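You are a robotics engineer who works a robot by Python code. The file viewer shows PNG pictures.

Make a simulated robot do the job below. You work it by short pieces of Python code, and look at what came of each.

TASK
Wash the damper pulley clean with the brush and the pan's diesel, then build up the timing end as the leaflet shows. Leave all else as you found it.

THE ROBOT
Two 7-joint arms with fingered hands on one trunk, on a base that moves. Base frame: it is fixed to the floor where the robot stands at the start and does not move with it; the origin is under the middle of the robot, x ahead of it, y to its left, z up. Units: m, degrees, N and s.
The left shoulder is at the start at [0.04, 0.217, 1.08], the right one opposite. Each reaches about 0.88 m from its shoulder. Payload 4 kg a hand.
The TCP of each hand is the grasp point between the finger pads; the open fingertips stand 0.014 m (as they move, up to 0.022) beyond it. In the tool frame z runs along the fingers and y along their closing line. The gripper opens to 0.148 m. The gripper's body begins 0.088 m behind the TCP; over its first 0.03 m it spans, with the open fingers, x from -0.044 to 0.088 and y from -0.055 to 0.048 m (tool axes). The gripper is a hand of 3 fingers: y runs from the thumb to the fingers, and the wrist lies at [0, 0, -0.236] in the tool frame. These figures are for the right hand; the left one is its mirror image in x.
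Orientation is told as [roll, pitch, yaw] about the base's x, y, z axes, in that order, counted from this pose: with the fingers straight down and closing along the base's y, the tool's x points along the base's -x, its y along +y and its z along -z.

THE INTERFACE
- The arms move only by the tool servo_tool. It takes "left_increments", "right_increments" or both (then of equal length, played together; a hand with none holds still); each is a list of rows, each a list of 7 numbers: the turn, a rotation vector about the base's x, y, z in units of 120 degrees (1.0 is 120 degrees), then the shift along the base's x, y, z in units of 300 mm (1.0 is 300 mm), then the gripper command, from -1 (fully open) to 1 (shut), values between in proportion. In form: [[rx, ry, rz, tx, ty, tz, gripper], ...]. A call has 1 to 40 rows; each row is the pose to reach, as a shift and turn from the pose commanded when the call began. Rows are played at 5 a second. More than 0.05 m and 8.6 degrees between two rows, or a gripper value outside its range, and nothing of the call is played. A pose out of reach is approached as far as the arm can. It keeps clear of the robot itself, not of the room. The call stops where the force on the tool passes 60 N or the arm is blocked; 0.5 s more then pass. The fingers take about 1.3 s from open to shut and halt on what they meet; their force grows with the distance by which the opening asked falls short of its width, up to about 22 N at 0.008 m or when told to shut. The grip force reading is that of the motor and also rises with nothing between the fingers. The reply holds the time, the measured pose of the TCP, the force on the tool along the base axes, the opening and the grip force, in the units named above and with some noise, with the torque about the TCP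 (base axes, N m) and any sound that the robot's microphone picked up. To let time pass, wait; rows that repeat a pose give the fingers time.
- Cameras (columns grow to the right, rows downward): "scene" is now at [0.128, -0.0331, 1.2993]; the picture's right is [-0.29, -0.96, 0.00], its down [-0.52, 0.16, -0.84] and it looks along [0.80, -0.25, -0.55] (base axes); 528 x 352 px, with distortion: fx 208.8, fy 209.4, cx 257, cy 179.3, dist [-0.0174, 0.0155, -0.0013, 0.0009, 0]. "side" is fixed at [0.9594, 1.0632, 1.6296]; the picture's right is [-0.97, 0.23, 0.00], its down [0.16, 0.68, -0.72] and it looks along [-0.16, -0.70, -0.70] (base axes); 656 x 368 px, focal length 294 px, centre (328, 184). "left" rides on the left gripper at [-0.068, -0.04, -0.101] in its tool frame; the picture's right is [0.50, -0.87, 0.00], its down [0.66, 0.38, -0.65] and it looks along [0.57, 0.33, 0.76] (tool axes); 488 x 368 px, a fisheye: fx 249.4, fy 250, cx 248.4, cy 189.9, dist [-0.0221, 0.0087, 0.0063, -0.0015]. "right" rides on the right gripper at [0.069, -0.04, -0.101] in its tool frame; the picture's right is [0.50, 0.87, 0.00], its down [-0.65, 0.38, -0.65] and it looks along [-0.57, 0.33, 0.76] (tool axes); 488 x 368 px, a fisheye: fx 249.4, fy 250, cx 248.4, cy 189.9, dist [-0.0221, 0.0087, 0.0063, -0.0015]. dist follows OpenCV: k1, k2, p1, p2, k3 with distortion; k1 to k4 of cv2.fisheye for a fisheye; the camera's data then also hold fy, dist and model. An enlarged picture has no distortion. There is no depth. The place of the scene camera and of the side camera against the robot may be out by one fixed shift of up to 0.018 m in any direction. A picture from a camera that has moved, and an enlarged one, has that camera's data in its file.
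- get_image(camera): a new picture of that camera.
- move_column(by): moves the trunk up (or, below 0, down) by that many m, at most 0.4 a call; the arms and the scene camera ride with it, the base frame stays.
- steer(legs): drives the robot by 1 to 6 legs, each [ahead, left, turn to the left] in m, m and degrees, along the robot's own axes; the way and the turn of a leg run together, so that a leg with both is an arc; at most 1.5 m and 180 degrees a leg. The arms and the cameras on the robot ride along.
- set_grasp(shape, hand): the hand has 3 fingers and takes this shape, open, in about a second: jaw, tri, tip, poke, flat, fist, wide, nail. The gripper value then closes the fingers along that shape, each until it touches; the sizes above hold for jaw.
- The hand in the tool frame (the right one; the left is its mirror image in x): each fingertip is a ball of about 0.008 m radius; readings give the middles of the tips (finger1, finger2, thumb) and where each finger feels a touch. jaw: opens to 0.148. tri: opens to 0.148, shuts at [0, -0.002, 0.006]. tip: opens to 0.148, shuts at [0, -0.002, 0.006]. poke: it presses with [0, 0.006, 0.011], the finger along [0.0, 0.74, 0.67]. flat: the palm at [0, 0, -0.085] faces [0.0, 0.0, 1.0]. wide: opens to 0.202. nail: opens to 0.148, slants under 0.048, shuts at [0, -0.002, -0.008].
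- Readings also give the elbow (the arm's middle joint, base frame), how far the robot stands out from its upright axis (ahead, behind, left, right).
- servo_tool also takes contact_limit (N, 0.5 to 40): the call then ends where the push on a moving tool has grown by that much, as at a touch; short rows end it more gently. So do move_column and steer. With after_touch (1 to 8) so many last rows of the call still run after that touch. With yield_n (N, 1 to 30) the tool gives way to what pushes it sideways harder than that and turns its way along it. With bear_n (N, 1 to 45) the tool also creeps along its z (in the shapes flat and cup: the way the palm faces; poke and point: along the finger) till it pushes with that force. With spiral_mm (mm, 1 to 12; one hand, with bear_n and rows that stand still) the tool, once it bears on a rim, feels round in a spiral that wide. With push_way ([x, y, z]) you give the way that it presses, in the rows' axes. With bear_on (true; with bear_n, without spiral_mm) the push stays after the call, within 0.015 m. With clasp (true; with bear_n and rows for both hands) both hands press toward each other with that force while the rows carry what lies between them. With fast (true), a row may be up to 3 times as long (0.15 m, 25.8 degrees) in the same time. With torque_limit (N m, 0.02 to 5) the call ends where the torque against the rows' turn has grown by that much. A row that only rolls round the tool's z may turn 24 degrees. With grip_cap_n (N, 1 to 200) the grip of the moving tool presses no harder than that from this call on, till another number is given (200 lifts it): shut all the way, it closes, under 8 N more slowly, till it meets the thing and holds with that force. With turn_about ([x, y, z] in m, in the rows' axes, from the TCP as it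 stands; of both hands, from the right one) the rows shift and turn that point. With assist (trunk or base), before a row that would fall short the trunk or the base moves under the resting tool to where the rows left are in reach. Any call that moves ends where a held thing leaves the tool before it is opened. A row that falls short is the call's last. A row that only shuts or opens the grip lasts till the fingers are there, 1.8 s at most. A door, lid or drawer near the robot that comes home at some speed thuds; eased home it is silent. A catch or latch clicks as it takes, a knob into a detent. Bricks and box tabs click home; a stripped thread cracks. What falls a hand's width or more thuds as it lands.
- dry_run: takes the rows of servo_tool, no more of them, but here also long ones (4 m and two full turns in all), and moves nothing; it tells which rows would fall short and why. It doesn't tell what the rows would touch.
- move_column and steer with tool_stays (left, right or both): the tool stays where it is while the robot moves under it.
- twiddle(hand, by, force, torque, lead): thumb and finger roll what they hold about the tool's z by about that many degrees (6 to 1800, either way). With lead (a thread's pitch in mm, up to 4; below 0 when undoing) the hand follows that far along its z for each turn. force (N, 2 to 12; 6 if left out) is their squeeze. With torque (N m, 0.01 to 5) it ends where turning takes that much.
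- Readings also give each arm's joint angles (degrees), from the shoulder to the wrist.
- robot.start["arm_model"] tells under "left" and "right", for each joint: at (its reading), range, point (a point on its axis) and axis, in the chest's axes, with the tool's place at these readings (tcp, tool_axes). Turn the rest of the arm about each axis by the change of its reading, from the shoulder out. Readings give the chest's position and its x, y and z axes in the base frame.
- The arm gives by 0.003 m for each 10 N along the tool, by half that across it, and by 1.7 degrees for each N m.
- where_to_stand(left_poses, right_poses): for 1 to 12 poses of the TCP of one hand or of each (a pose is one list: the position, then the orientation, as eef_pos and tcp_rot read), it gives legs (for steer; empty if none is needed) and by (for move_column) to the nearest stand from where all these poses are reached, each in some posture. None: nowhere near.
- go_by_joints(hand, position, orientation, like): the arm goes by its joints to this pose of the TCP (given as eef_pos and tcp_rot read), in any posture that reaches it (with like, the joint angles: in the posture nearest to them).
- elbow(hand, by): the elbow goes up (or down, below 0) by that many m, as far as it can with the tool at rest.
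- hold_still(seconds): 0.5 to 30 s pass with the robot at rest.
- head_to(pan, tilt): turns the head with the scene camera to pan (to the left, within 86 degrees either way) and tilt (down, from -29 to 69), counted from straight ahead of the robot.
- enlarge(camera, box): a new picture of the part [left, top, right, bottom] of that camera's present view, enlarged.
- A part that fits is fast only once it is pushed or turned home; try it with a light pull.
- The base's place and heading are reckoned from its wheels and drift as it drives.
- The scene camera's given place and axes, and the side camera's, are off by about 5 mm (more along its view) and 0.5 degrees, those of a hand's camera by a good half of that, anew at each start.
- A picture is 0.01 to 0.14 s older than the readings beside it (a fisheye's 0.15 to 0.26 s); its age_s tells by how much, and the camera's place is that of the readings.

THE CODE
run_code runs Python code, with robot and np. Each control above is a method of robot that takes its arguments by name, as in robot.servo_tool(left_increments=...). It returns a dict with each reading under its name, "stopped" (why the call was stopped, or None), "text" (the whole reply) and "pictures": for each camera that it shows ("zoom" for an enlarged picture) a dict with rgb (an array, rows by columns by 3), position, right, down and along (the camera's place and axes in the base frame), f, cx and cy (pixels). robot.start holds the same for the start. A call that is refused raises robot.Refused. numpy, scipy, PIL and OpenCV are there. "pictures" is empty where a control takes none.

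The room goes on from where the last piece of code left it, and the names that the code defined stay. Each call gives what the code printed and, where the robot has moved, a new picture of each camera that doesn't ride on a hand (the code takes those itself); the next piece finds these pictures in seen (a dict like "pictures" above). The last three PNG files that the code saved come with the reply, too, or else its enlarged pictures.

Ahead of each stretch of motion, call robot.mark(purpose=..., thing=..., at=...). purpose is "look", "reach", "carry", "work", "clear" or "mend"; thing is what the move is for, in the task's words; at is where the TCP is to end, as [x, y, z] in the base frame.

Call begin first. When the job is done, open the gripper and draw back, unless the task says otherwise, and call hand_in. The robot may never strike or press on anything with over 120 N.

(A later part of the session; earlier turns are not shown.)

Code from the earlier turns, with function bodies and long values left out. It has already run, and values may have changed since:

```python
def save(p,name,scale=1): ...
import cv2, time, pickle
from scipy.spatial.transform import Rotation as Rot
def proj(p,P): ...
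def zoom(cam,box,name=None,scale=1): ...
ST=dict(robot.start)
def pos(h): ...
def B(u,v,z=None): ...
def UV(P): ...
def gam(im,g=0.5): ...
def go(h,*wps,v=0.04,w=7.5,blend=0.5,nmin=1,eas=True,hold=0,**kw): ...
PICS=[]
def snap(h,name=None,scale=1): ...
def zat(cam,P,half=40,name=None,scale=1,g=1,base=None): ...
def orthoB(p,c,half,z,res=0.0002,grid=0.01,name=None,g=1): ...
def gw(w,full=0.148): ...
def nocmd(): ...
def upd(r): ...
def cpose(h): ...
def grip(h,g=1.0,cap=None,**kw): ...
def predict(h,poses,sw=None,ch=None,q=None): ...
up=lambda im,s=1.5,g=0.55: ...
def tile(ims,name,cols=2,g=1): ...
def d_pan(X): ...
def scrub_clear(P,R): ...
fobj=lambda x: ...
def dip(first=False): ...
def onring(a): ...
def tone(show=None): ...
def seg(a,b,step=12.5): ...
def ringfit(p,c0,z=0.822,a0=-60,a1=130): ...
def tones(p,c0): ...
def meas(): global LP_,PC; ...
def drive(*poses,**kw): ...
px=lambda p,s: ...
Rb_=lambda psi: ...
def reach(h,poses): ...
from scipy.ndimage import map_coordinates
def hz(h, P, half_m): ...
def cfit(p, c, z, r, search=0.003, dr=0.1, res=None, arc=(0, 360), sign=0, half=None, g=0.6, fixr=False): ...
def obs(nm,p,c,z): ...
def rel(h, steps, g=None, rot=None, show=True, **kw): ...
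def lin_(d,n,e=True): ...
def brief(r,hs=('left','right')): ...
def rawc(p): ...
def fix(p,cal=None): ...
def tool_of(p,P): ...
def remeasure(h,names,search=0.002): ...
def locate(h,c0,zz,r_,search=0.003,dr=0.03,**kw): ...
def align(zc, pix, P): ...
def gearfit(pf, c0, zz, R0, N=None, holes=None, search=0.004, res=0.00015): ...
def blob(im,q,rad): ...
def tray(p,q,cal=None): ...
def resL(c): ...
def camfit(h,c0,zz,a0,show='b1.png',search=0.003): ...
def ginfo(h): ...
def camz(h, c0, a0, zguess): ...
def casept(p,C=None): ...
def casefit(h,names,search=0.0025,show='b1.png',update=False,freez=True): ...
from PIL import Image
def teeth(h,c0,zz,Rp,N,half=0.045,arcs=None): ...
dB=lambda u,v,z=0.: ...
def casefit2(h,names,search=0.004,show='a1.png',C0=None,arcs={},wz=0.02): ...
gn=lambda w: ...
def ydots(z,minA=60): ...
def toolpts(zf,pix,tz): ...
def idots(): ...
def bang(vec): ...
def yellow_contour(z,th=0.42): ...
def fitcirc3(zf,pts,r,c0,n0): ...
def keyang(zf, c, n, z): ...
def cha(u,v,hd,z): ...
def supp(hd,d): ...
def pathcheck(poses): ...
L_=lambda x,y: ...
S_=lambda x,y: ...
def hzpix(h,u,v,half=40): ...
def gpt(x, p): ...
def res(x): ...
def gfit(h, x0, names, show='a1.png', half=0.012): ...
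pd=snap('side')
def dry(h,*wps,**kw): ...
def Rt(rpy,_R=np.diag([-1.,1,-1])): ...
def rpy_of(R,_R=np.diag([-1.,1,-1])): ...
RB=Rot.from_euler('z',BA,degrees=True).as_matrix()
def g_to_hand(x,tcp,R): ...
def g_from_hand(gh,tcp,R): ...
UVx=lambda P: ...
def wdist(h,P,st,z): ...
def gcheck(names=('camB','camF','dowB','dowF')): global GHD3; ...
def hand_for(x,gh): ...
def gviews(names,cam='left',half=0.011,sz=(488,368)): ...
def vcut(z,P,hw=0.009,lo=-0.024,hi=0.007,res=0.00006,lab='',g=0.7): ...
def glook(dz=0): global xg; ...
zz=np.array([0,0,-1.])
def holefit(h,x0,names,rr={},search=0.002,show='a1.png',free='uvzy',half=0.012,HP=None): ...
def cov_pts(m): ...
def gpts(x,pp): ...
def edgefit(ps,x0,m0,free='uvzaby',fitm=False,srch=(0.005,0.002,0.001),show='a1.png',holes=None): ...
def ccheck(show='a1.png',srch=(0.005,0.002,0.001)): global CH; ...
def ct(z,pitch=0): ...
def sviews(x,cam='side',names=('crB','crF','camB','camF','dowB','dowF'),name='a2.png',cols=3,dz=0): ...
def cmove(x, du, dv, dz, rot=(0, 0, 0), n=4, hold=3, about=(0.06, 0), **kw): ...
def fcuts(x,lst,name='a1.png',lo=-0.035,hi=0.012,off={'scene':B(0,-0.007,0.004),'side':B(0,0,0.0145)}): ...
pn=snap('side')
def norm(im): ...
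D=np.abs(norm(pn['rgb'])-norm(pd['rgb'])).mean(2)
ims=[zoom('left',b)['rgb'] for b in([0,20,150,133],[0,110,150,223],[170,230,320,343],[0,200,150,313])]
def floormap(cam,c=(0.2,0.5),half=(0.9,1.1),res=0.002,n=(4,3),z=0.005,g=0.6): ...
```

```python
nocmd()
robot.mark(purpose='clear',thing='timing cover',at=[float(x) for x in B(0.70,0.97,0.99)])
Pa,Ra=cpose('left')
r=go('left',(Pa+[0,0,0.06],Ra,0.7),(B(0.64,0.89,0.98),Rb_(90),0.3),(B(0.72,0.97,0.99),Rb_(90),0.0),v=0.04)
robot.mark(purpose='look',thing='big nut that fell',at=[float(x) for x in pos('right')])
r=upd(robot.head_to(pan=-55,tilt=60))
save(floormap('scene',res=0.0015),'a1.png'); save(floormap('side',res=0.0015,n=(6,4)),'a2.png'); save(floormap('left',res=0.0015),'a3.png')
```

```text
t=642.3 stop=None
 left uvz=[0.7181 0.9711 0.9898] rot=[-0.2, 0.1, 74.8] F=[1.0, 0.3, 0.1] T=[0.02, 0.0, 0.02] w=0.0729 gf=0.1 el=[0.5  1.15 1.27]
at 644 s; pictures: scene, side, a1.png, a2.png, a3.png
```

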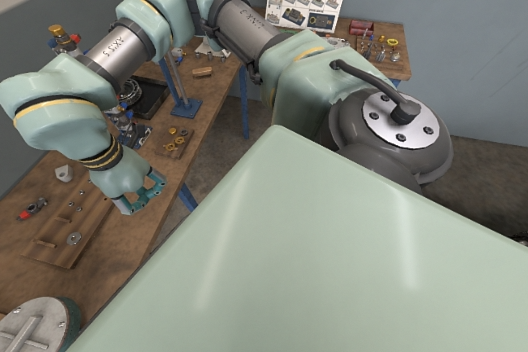

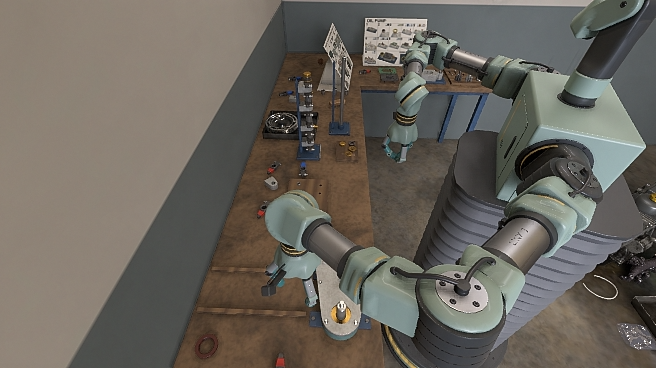

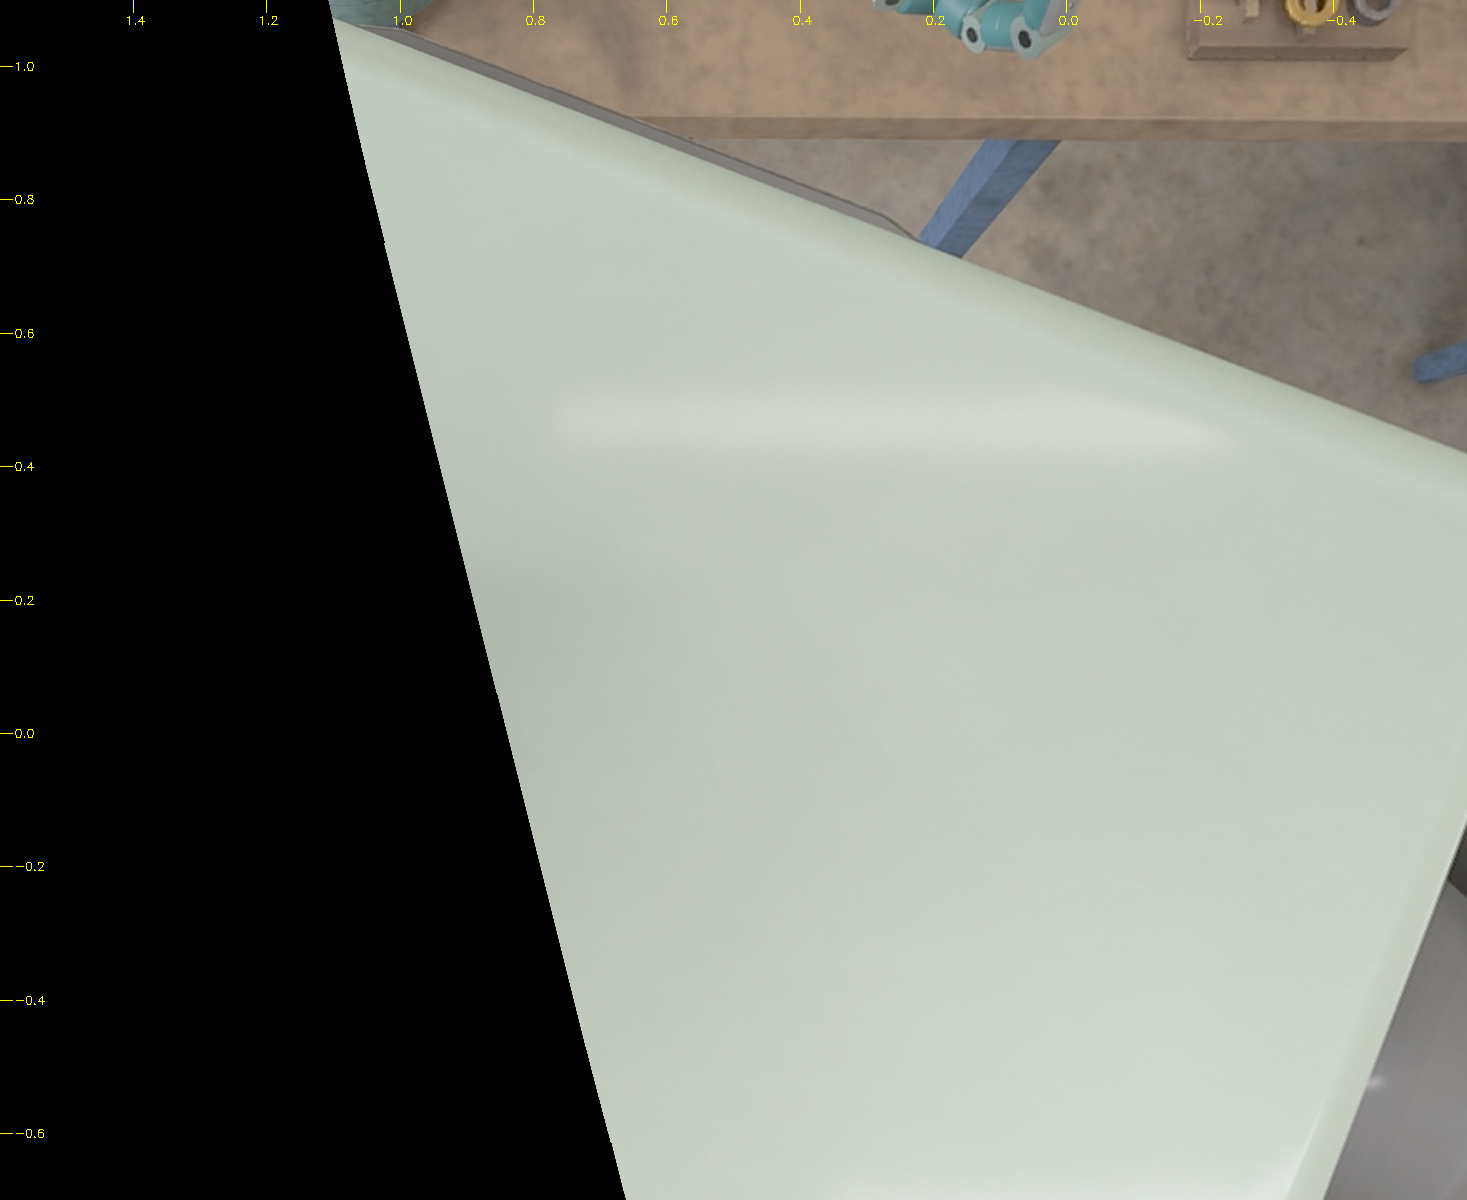

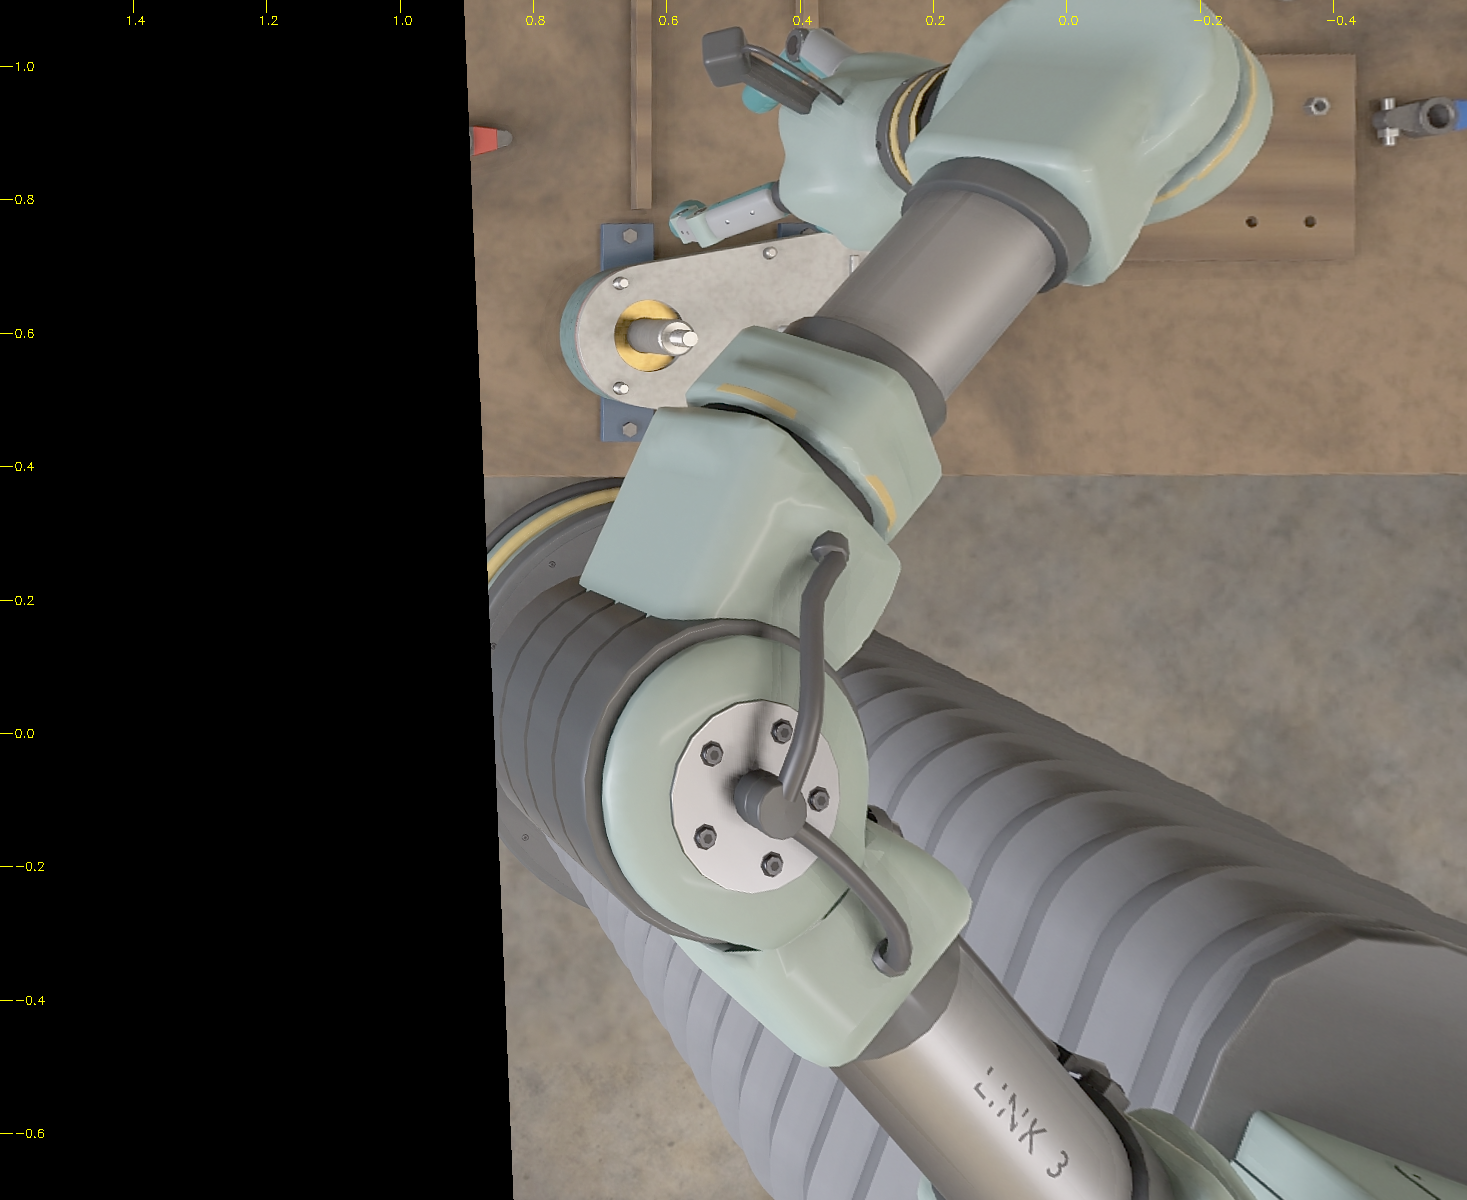

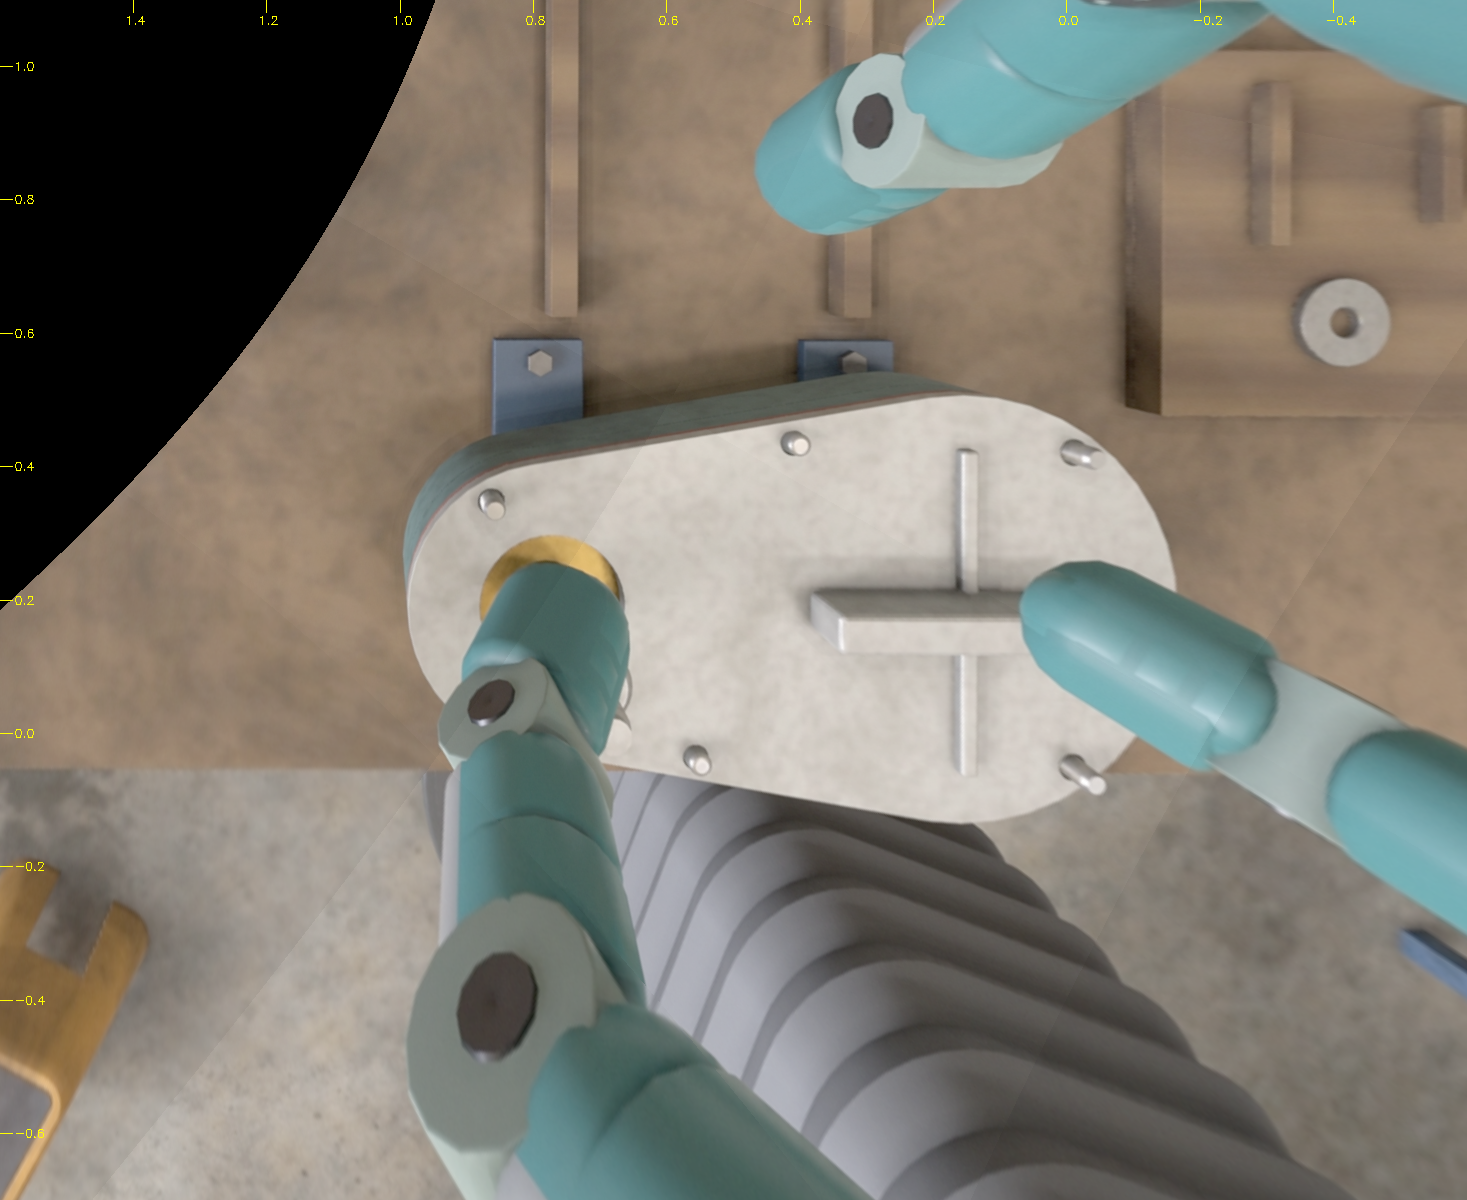

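```python
robot.mark(purpose='look',thing='big nut that fell',at=[float(x) for x in B(0.38,0.37,0.86)])
q=predict('right',[(B(0.41,0.44,0.92),Rb_(20)),(B(0.38,0.37,0.86),Rb_(-25))])
r=go('right',(B(0.38,0.37,0.86),Rb_(-25),-1.0),hold=2)
snap('right','a2.png',1.5)
save(floormap('right',res=0.0015),'a1.png')
```

```text
[0.41 0.44 0.92] q [  86.   39. -102.  128. -131.   96.  110.] err 0.000 sw 7 el [0.28 0.2  1.21] (np.float64(0.194), 'hand-bench')
[0.38 0.37 0.86] q [  74.   52. -100.  126. -139.   93.  143.] err 0.000 sw 7 el [0.21 0.16 1.16] (np.float64(0.134), 'hand-bench')
t=648.8 stop=None
 right uvz=[0.381  0.3689 0.8588] rot=[-0.1, 0.0, -40.3] F=[0.01, -0.02, -0.07] T=[0.01, -0.02, 0.03] w=0.147 gf=0.1 el=[0.19 0.16 1.14]
at 649 s; pictures: scene, side, a2.png, a1.png
```

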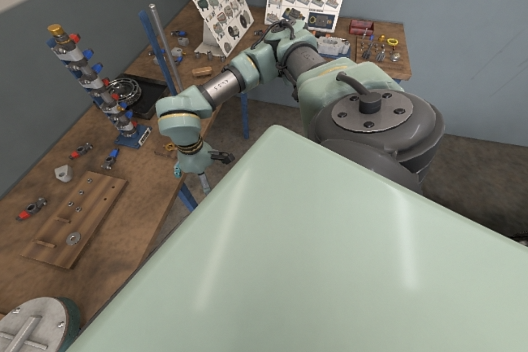

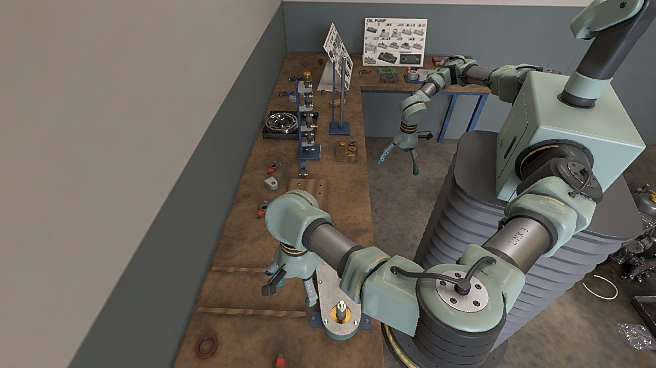

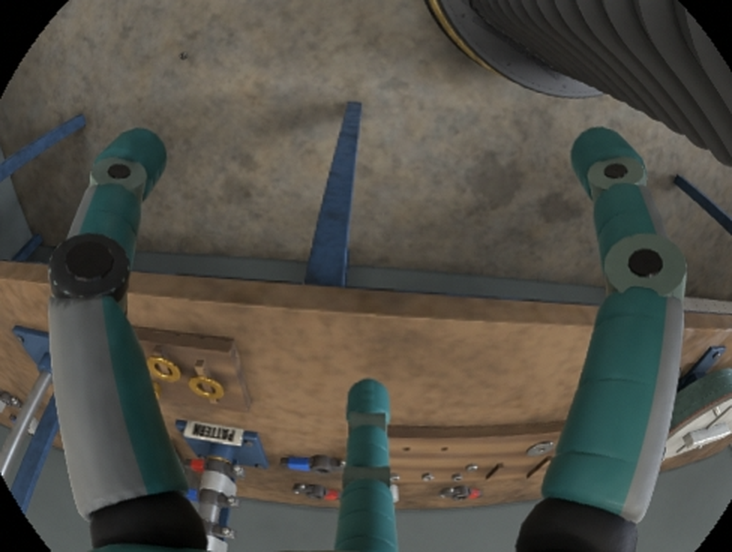

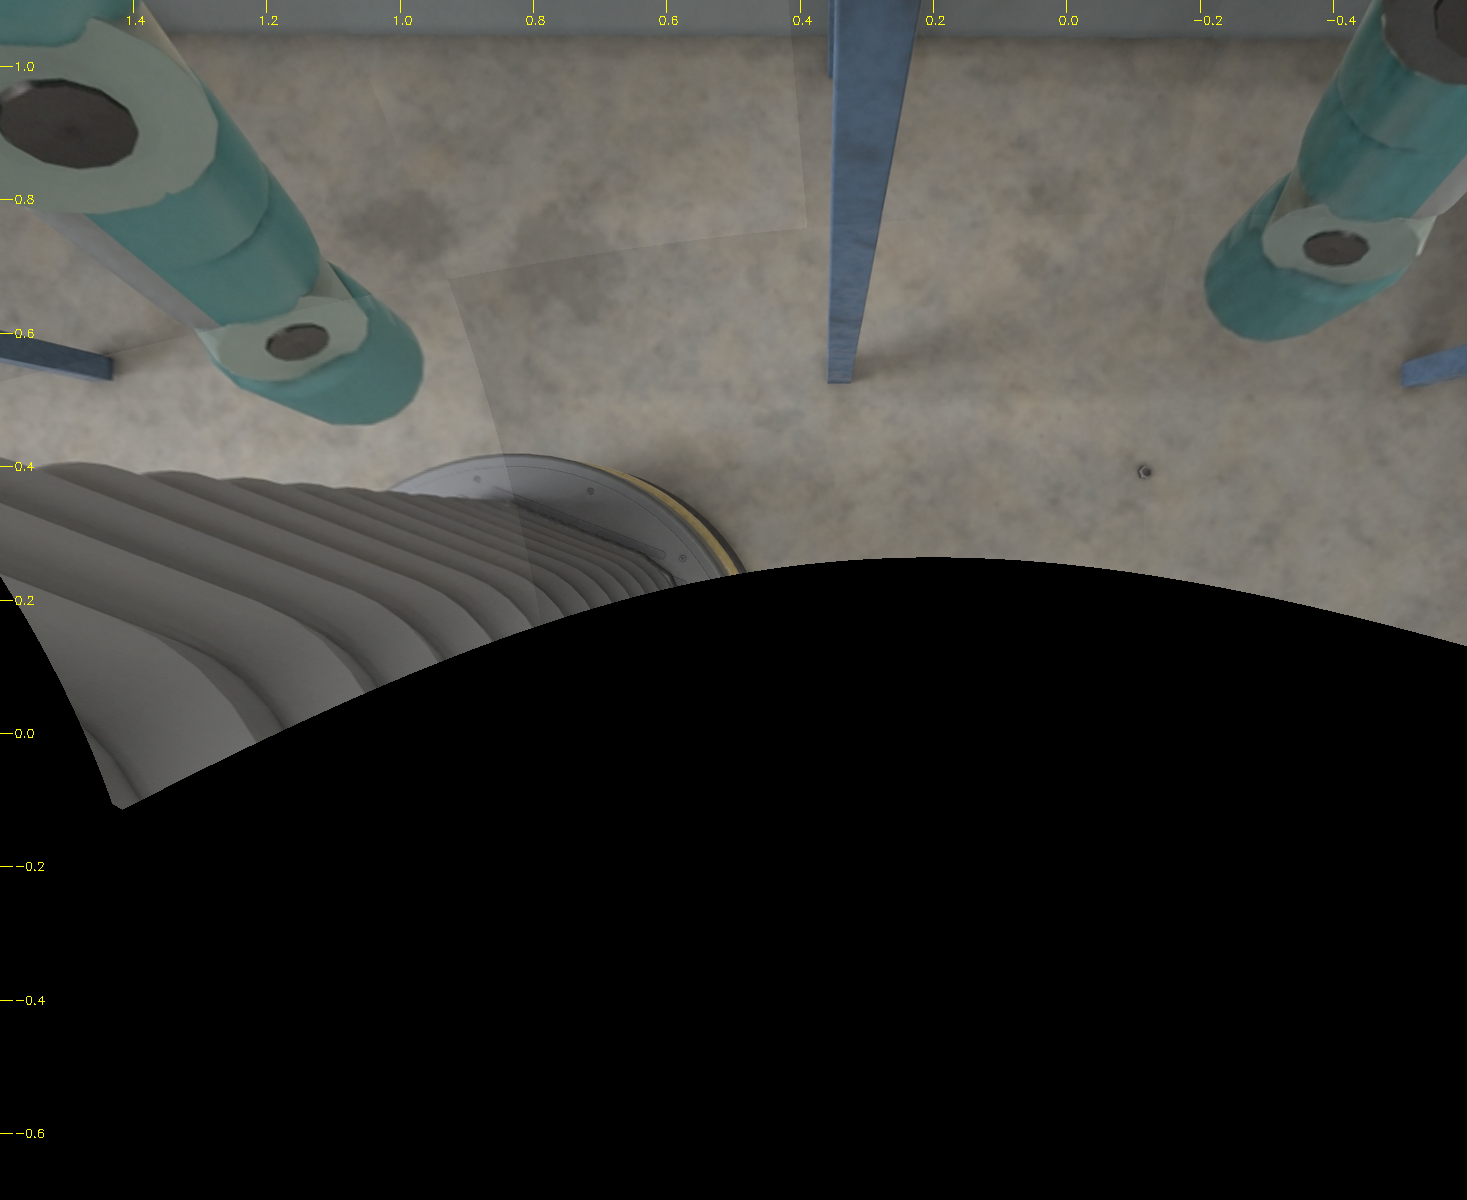

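```python
z=hz('right',B(0.392,-0.117,0.005),0.05); save(up(z['rgb'],1.2,0.6),'a1.png')
NUTF=np.array([0.392,-0.117])
zs=zat('side',B(0.969,1.039,0.7755),half=(60,40)); orthoB(zs,(0.9,1.0),(0.2,0.15),0.7655+0.0145,res=0.0005,grid=0.02,name='a2.png',g=0.7)
zs=zat('side',B(0.618,0.976,0.85),half=(40,40)); orthoB(zs,(0.618,0.976),(0.06,0.06),0.8336+0.0145,res=0.0003,grid=0.02,name='a3.png',g=0.7)
pathcheck([(0.215,0.86,-45)])
ch=cha(0.215,0.86,-45,1.232)
for psi in(150,120):
    q=predict('left',[(B(0.92,0.95,0.92),Rb_(psi-30)),(B(0.969,1.039,0.86),Rb_(psi)),(B(0.969,1.039,0.775),Rb_(psi))],ch=ch)
```

```text
[  0.215   0.86  -45.   ] gap bench 0.047 side 0.995 legs 0.174 umin 0.12
[0.92 0.95 0.92] q [  87.   75. -102.   81. -115.   91.   55.] err 0.000 sw 11 el [0.73 1.14 1.22] (np.float64(0.058), 'wrist-wall')
[0.969 1.039 0.86 ] q [  63.   74.  -80.   59. -114.   86.   64.] err 0.000 sw 11 el [0.72 1.14 1.18] (np.float64(0.009), 'wrist-wall')
[0.969 1.039 0.775] q [  49.   65.  -69.   46. -112.   78.   61.] err 0.000 sw 11 el [0.72 1.11 1.12] (np.float64(0.009), 'wrist-wall')
[0.92 0.95 0.92] q [  87.   75. -102.   81. -115.   91.   25.] err 0.000 sw 11 el [0.73 1.14 1.22] (np.float64(0.055), 'cam-wall')
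[0.969 1.039 0.86 ] q [  63.   74.  -80.   59. -114.   86.   34.] err 0.000 sw 11 el [0.72 1.14 1.18] (np.float64(0.009), 'wrist-wall')
[0.969 1.039 0.775] q [  49.   65.  -69.   46. -112.   78.   31.] err 0.000 sw 11 el [0.72 1.11 1.12] (np.float64(0.009), 'wrist-wall')
at 649 s; pictures: a1.png, a2.png, a3.png
```

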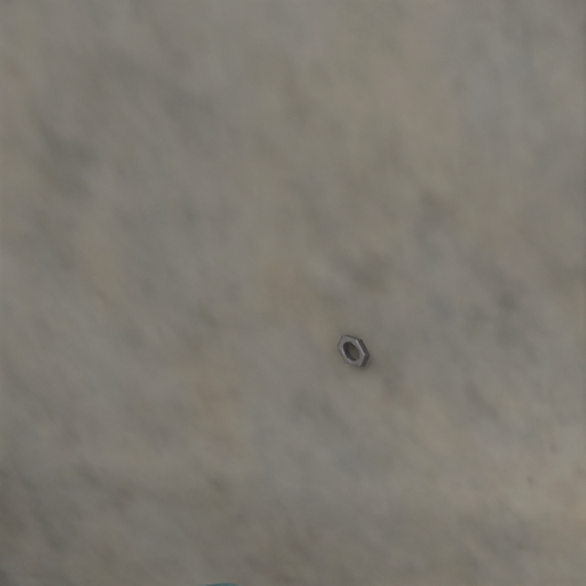

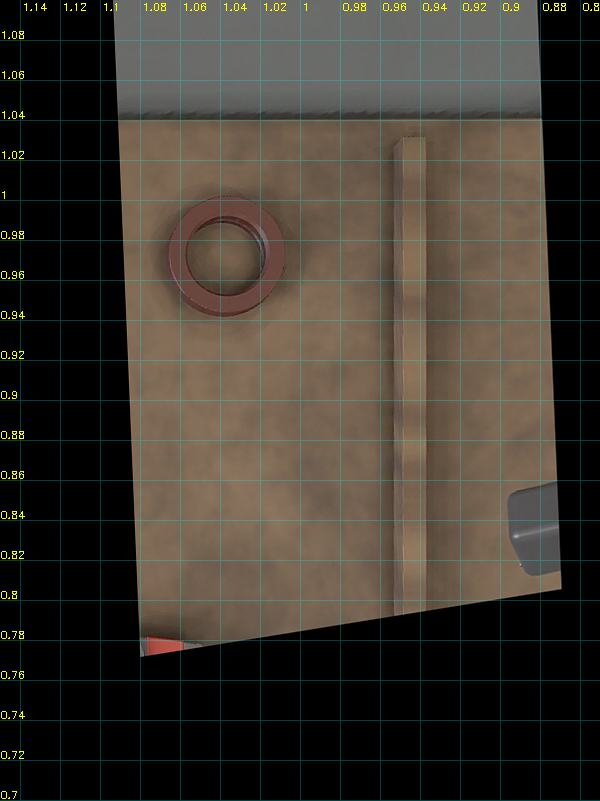

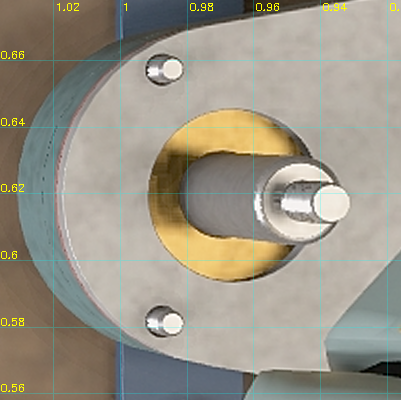

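```python
L_=np.array(Image.open('leaflet.png').convert('RGB')); print(L_.shape)
save(L_,'a1.png',scale=min(1.0,1800/L_.shape[1]))
z1=zat('side',B(0.973,1.037,0.78),half=(20,18)); z2=hz('left',B(0.9705,1.047,0.765),0.05)
tile([up(z1['rgb'],1.5,0.6),up(z2['rgb'],1.3,0.6)],'a2.png',2)
```

```text
(1500, 2100, 3)
at 649 s; pictures: a1.png, a2.png
```

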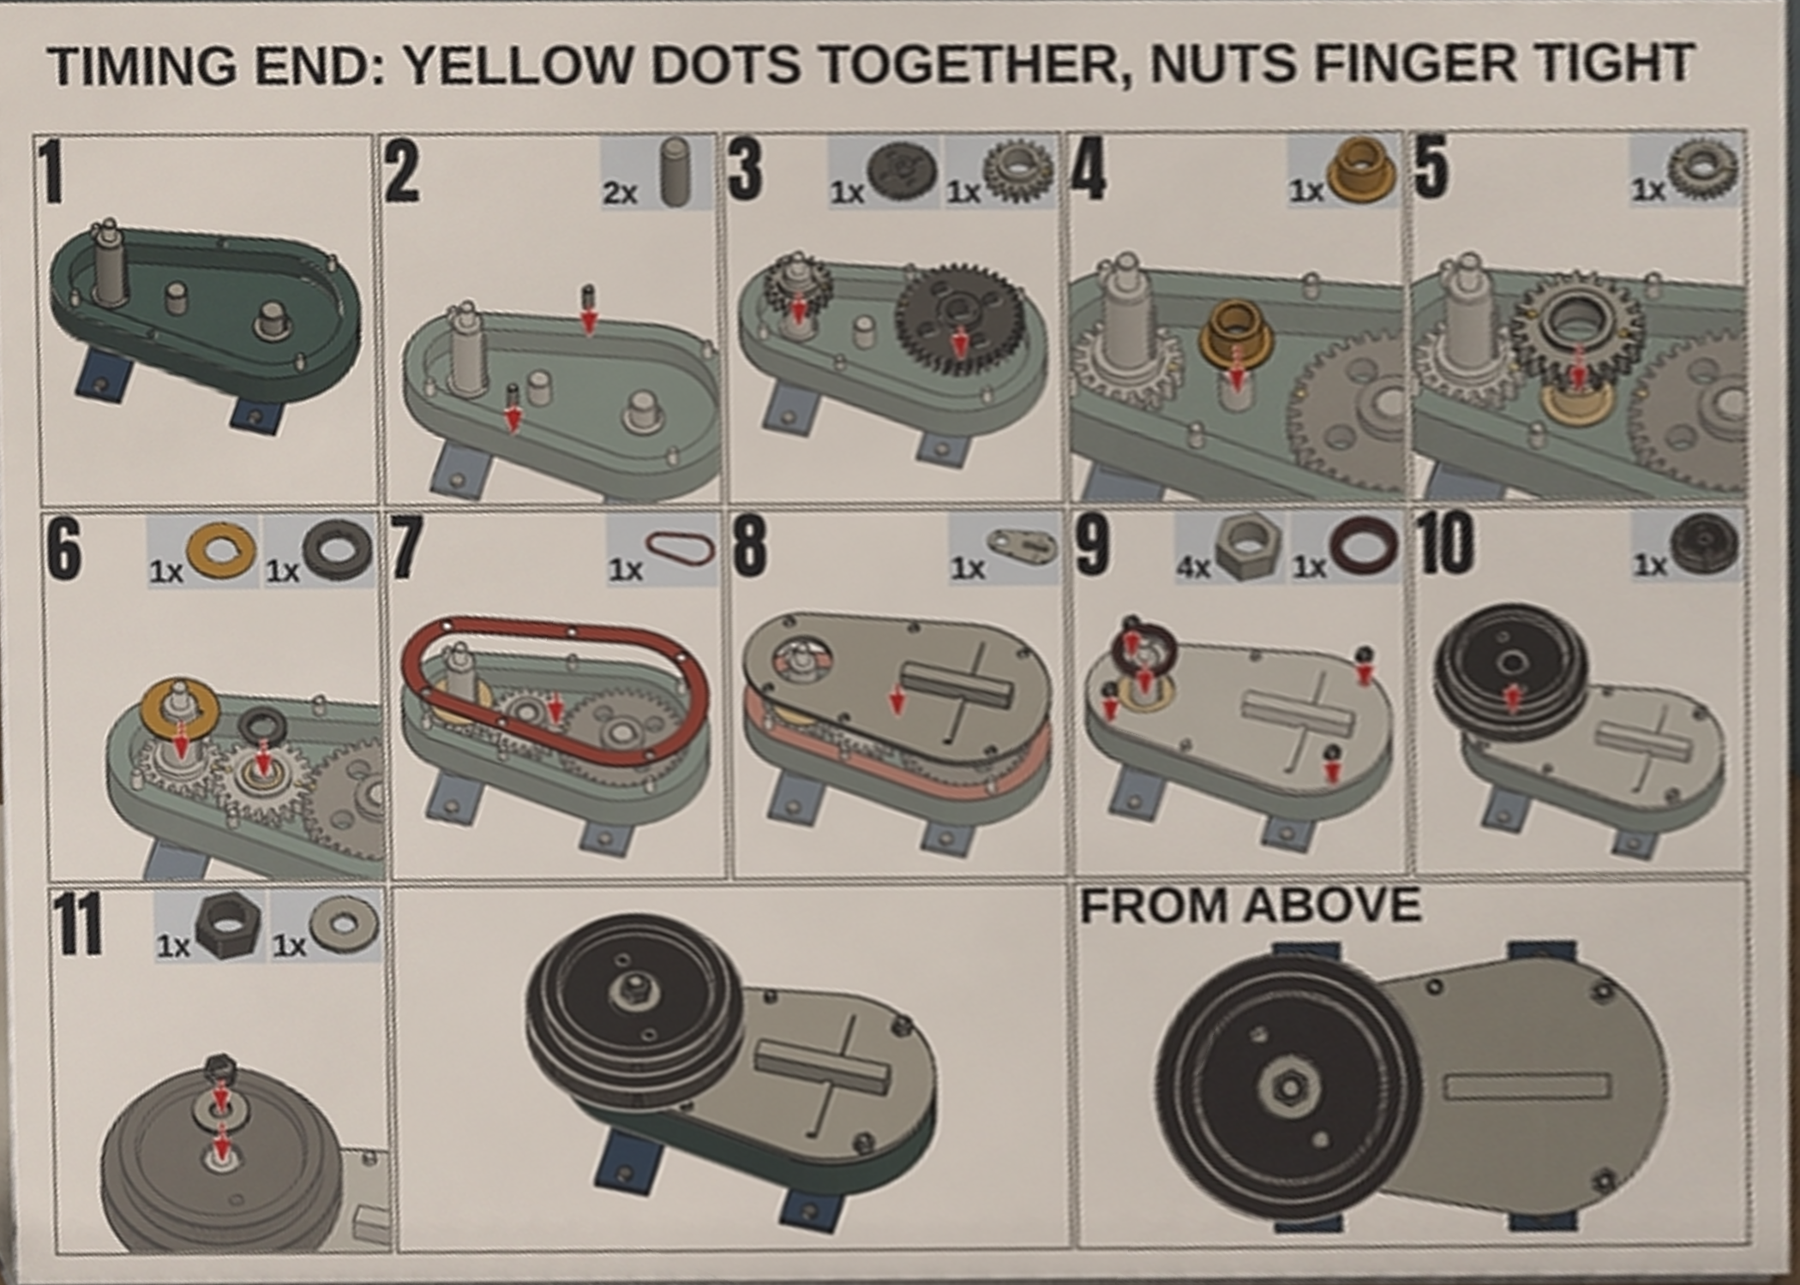

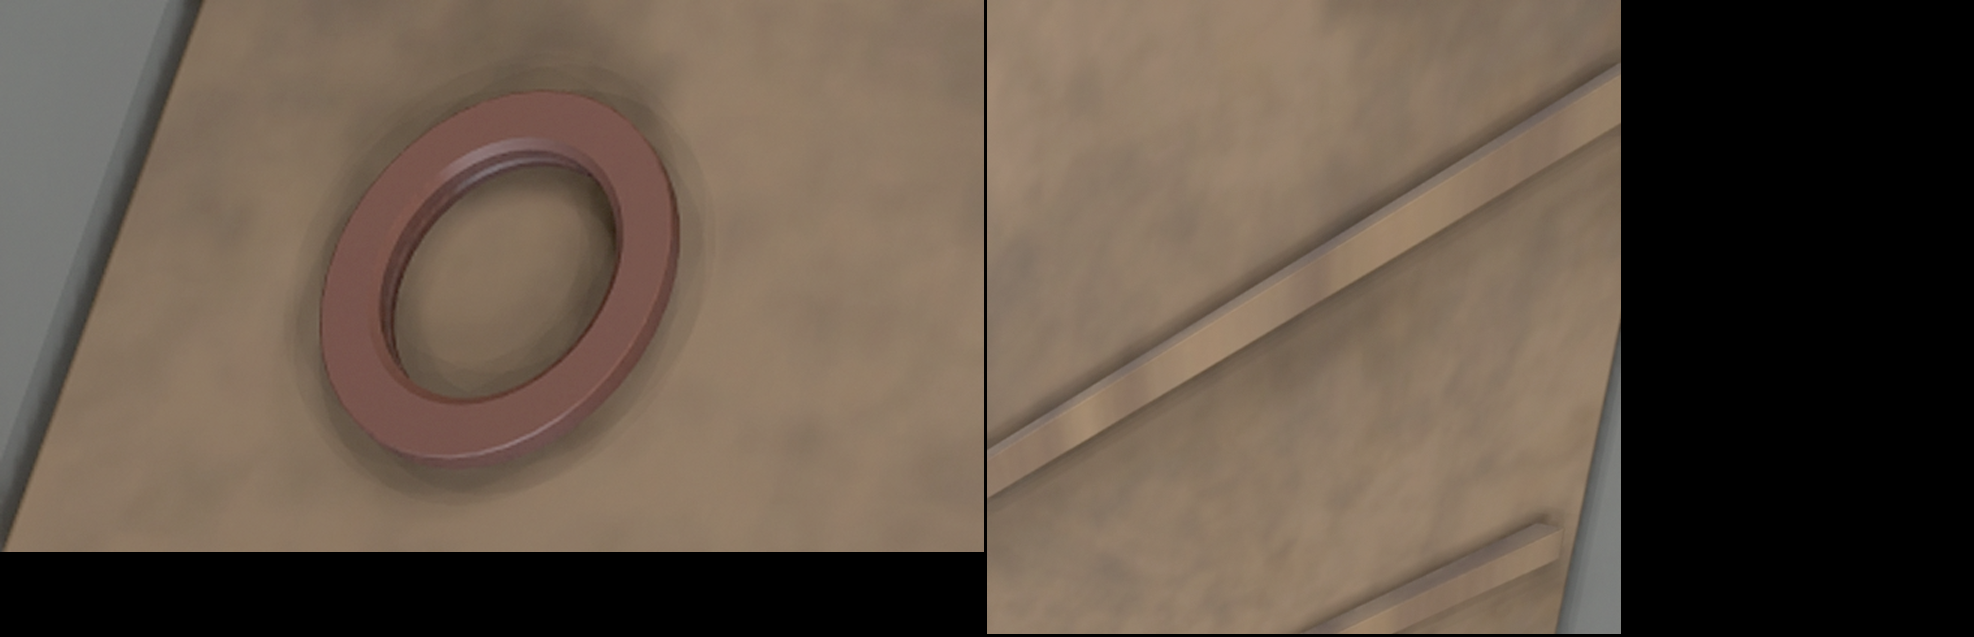

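```python
robot.mark(purpose='reach',thing='oil seal',at=[float(x) for x in B(0.9705,1.047,0.777)])
r=upd(robot.head_to(pan=10,tilt=48))
r=drive((0.215,0.86,-45))
tl=lambda deg:Rot.from_rotvec(B(0,-deg,0),degrees=True).as_matrix()
print('tool z',UVx((tl(3)@Rb_(150))[:,2]))
wps=[(B(0.925,0.985,0.93),tl(3)@Rb_(125),gw(0.075)),(B(0.955,1.04,0.86),tl(3)@Rb_(150),gw(0.075))]
q=predict('left',[(a,b) for a,b,_ in wps])
r=go('left',*wps,hold=3)
pl=fix(snap('left','a2.png',1.5)); orthoB(pl,(0.98,1.04),(0.09,0.09),0.770,res=0.0003,grid=0.01,name='a1.png',g=0.7)
```

```text
t=652.7 stop=None
 left uvz=[0.8645 0.8594 0.9903] rot=[-0.4, 0.1, 51.3] F=[-0.4, -0.1, 0.5] T=[-0.03, 0.02, 0.01] w=0.073 gf=0.0 el=[0.74 1.11 1.27]
 right uvz=[0.3171 0.4434 0.8599] rot=[-0.2, 0.1, -63.7] F=[0.2, 0.0, -0.7] T=[0.01, -0.01, -0.01] w=0.147 gf=0.0 el=[0.06 0.33 1.14]
stand uv [0.2125 0.8622] hd -44.4 chest z 1.2321
tool z [ 0.0523  0.     -0.9986]
[0.925 0.985 0.93 ] q [  92.   78. -106.   83. -117.   89.   58.] err 0.000 sw 11 el [0.71 1.17 1.23] (np.float64(0.065), 'wrist-wall')
[0.955 1.04  0.86 ] q [  60.   77.  -77.   68. -116.   83.   72.] err 0.000 sw 11 el [0.71 1.17 1.18] (np.float64(0.035), 'wrist-wall')
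t=656.1 stop=None
 left uvz=[0.9537 1.0386 0.8597] rot=[-1.2, 2.4, 134.4] F=[0.36, 0.1, -0.36] T=[-0.03, 0.0, -0.01] w=0.0738 gf=0.0 el=[0.71 1.16 1.21]
at 656 s; pictures: scene, side, a2.png, a1.png
```

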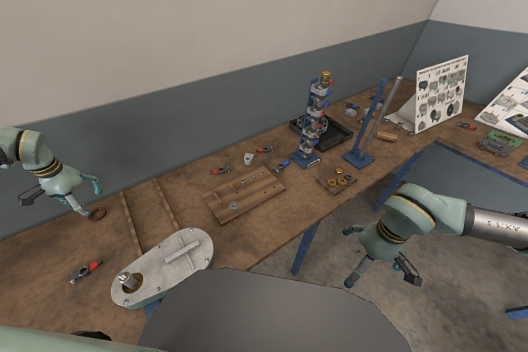

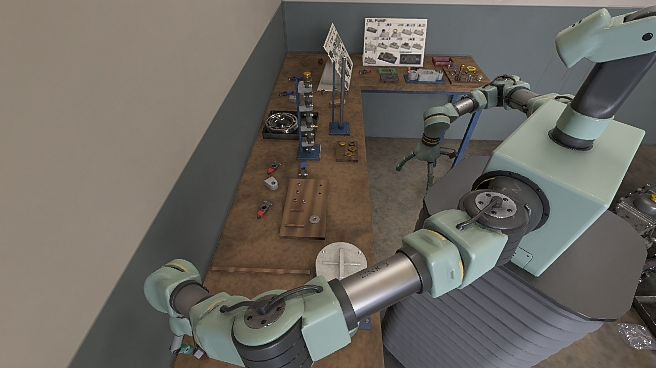

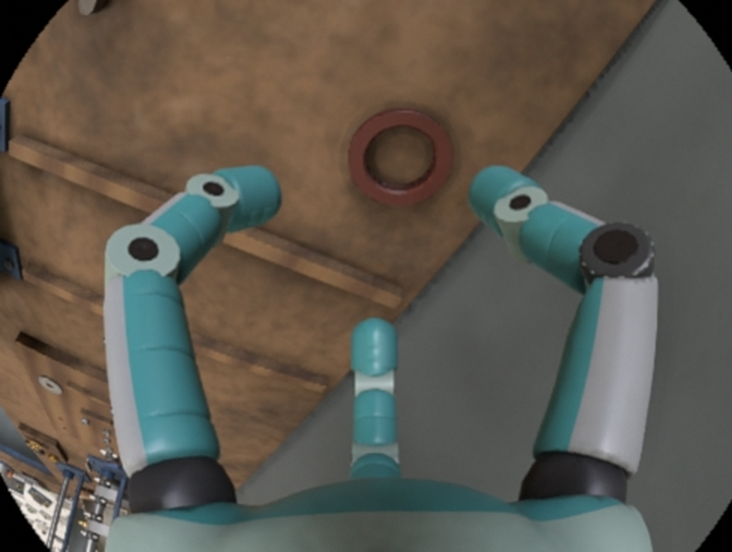

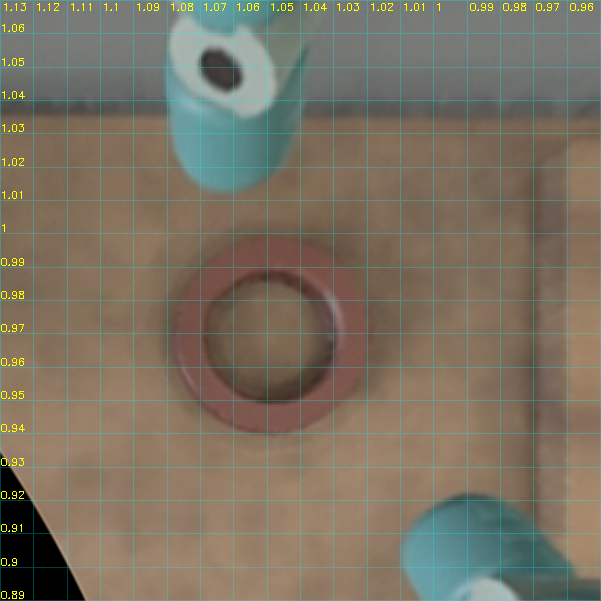

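```python
zf=fix(hz('left',B(0.9697,1.048,0.77),0.04)); c_,r_s,ov=cfit(zf,(0.9697,1.048),0.770,0.0295,search=0.002,dr=0.05); save(ov,'a1.png'); print(c_,r_s,UV(zf['tcp']),UV(cpose('left')[0]))
Rs_=tl(1)@Rb_(150)
r=go('left',(B(c_[0]-0.002,c_[1],0.80),Rs_,gw(0.075)),(B(c_[0],c_[1],0.783),Rs_,gw(0.075)),v=0.025)
print(ST['left_fingertips'])
r=rel('left',[zz*s for s in np.arange(1,7)*0.002],contact_limit=2.5)
pl=fix(snap('left','a2.png',1.5))
```

```text
[0.9703 1.0481] 0.029090707171133875 [0.9529 1.04   0.8607] [0.9537 1.0386 0.8597]
t=657.5 stop=None
 left uvz=[0.9708 1.0508 0.7828] rot=[-0.4, 0.7, 134.3] F=[-0.2, 1.1, 0.6] T=[0.0, 0.02, -0.02] w=0.0738 gf=0.2 el=[0.73 1.11 1.16]
[[-0.0389, 0.0226, 0.0065], [0.0396, 0.0219, 0.0064], [0.0003, -0.0451, 0.006]]
t=659.3 stop=stopped in row 6 (left hand): the force on the tool changed by as much as w
 left uvz=[0.9719 1.0492 0.7759] rot=[-0.4, 0.7, 134.3] F=[0.5, -0.6, 1.5] T=[-0.01, 0.04, 0.0] w=0.0741 gf=0.0 el=[0.73 1.1  1.16]
   touch=[[-0.0387, 0.0234, 0.0149], None, None]
at 659 s; pictures: scene, side, a1.png, a2.png
```

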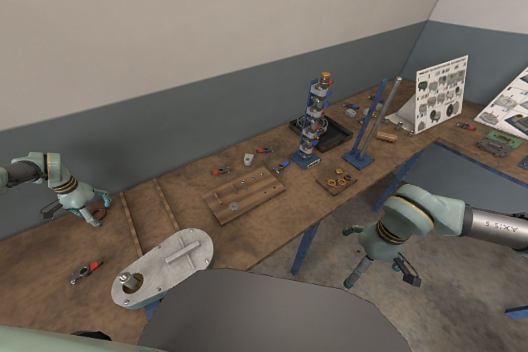

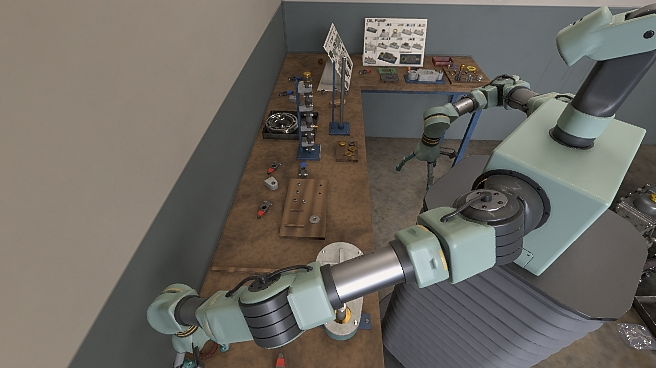

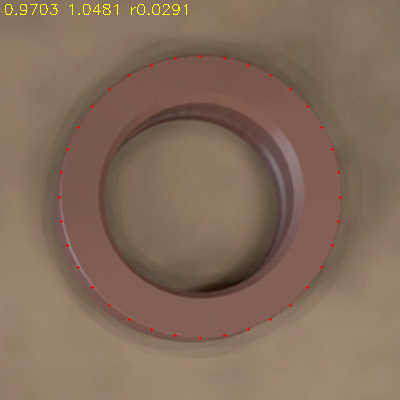

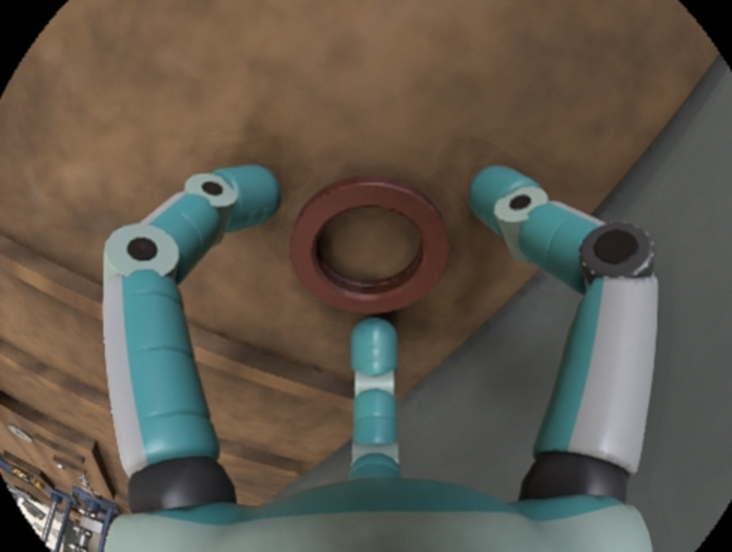

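```python
r=rel('left',[B(-0.001,-0.0007,0.0003)],g=gw(0.068),show=False)
r=grip('left',1.0,cap=8)
print(ST['left_fingertips'])
robot.mark(purpose='carry',thing='oil seal',at=[float(x) for x in B(0.617,0.976,0.85)])
r=rel('left',list(lin_(B(-0.004,0,0.025),4))+[B(-0.004,0,0.025)]*3)
pl=fix(snap('left','a2.png',1.5))
z=hz('left',pos('left')+[0,0,-0.006],0.04); save(up(z['rgb'],1.5,0.6),'a1.png')
```

```text
t=661.7 stop=None
 left uvz=[0.9719 1.0487 0.7768] rot=[-0.4, 0.7, 134.3] F=[-0.22, -0.04, 0.68] T=[-0.03, 0.04, -0.01] w=0.0528 gf=7.9 el=[0.73 1.1  1.16]
   touch=[[-0.0261, 0.0149, 0.006], [0.0248, 0.0157, 0.0056], [0.001, -0.0275, 0.0063]]
[[-0.0301, 0.0177, 0.0059], [0.0301, 0.0164, 0.006], [-0.0003, -0.0329, 0.0059]]
t=663.2 stop=None
 left uvz=[0.967  1.0477 0.8002] rot=[-0.5, 0.7, 134.3] F=[-0.03, 0.48, 0.03] T=[0.0, 0.03, 0.01] w=0.0525 gf=7.7 el=[0.73 1.12 1.18]
   touch=[[-0.0257, 0.0149, 0.0056], [0.0253, 0.015, 0.0064], [0.0001, -0.0267, 0.0051]]
at 663 s; pictures: scene, side, a2.png, a1.png
```

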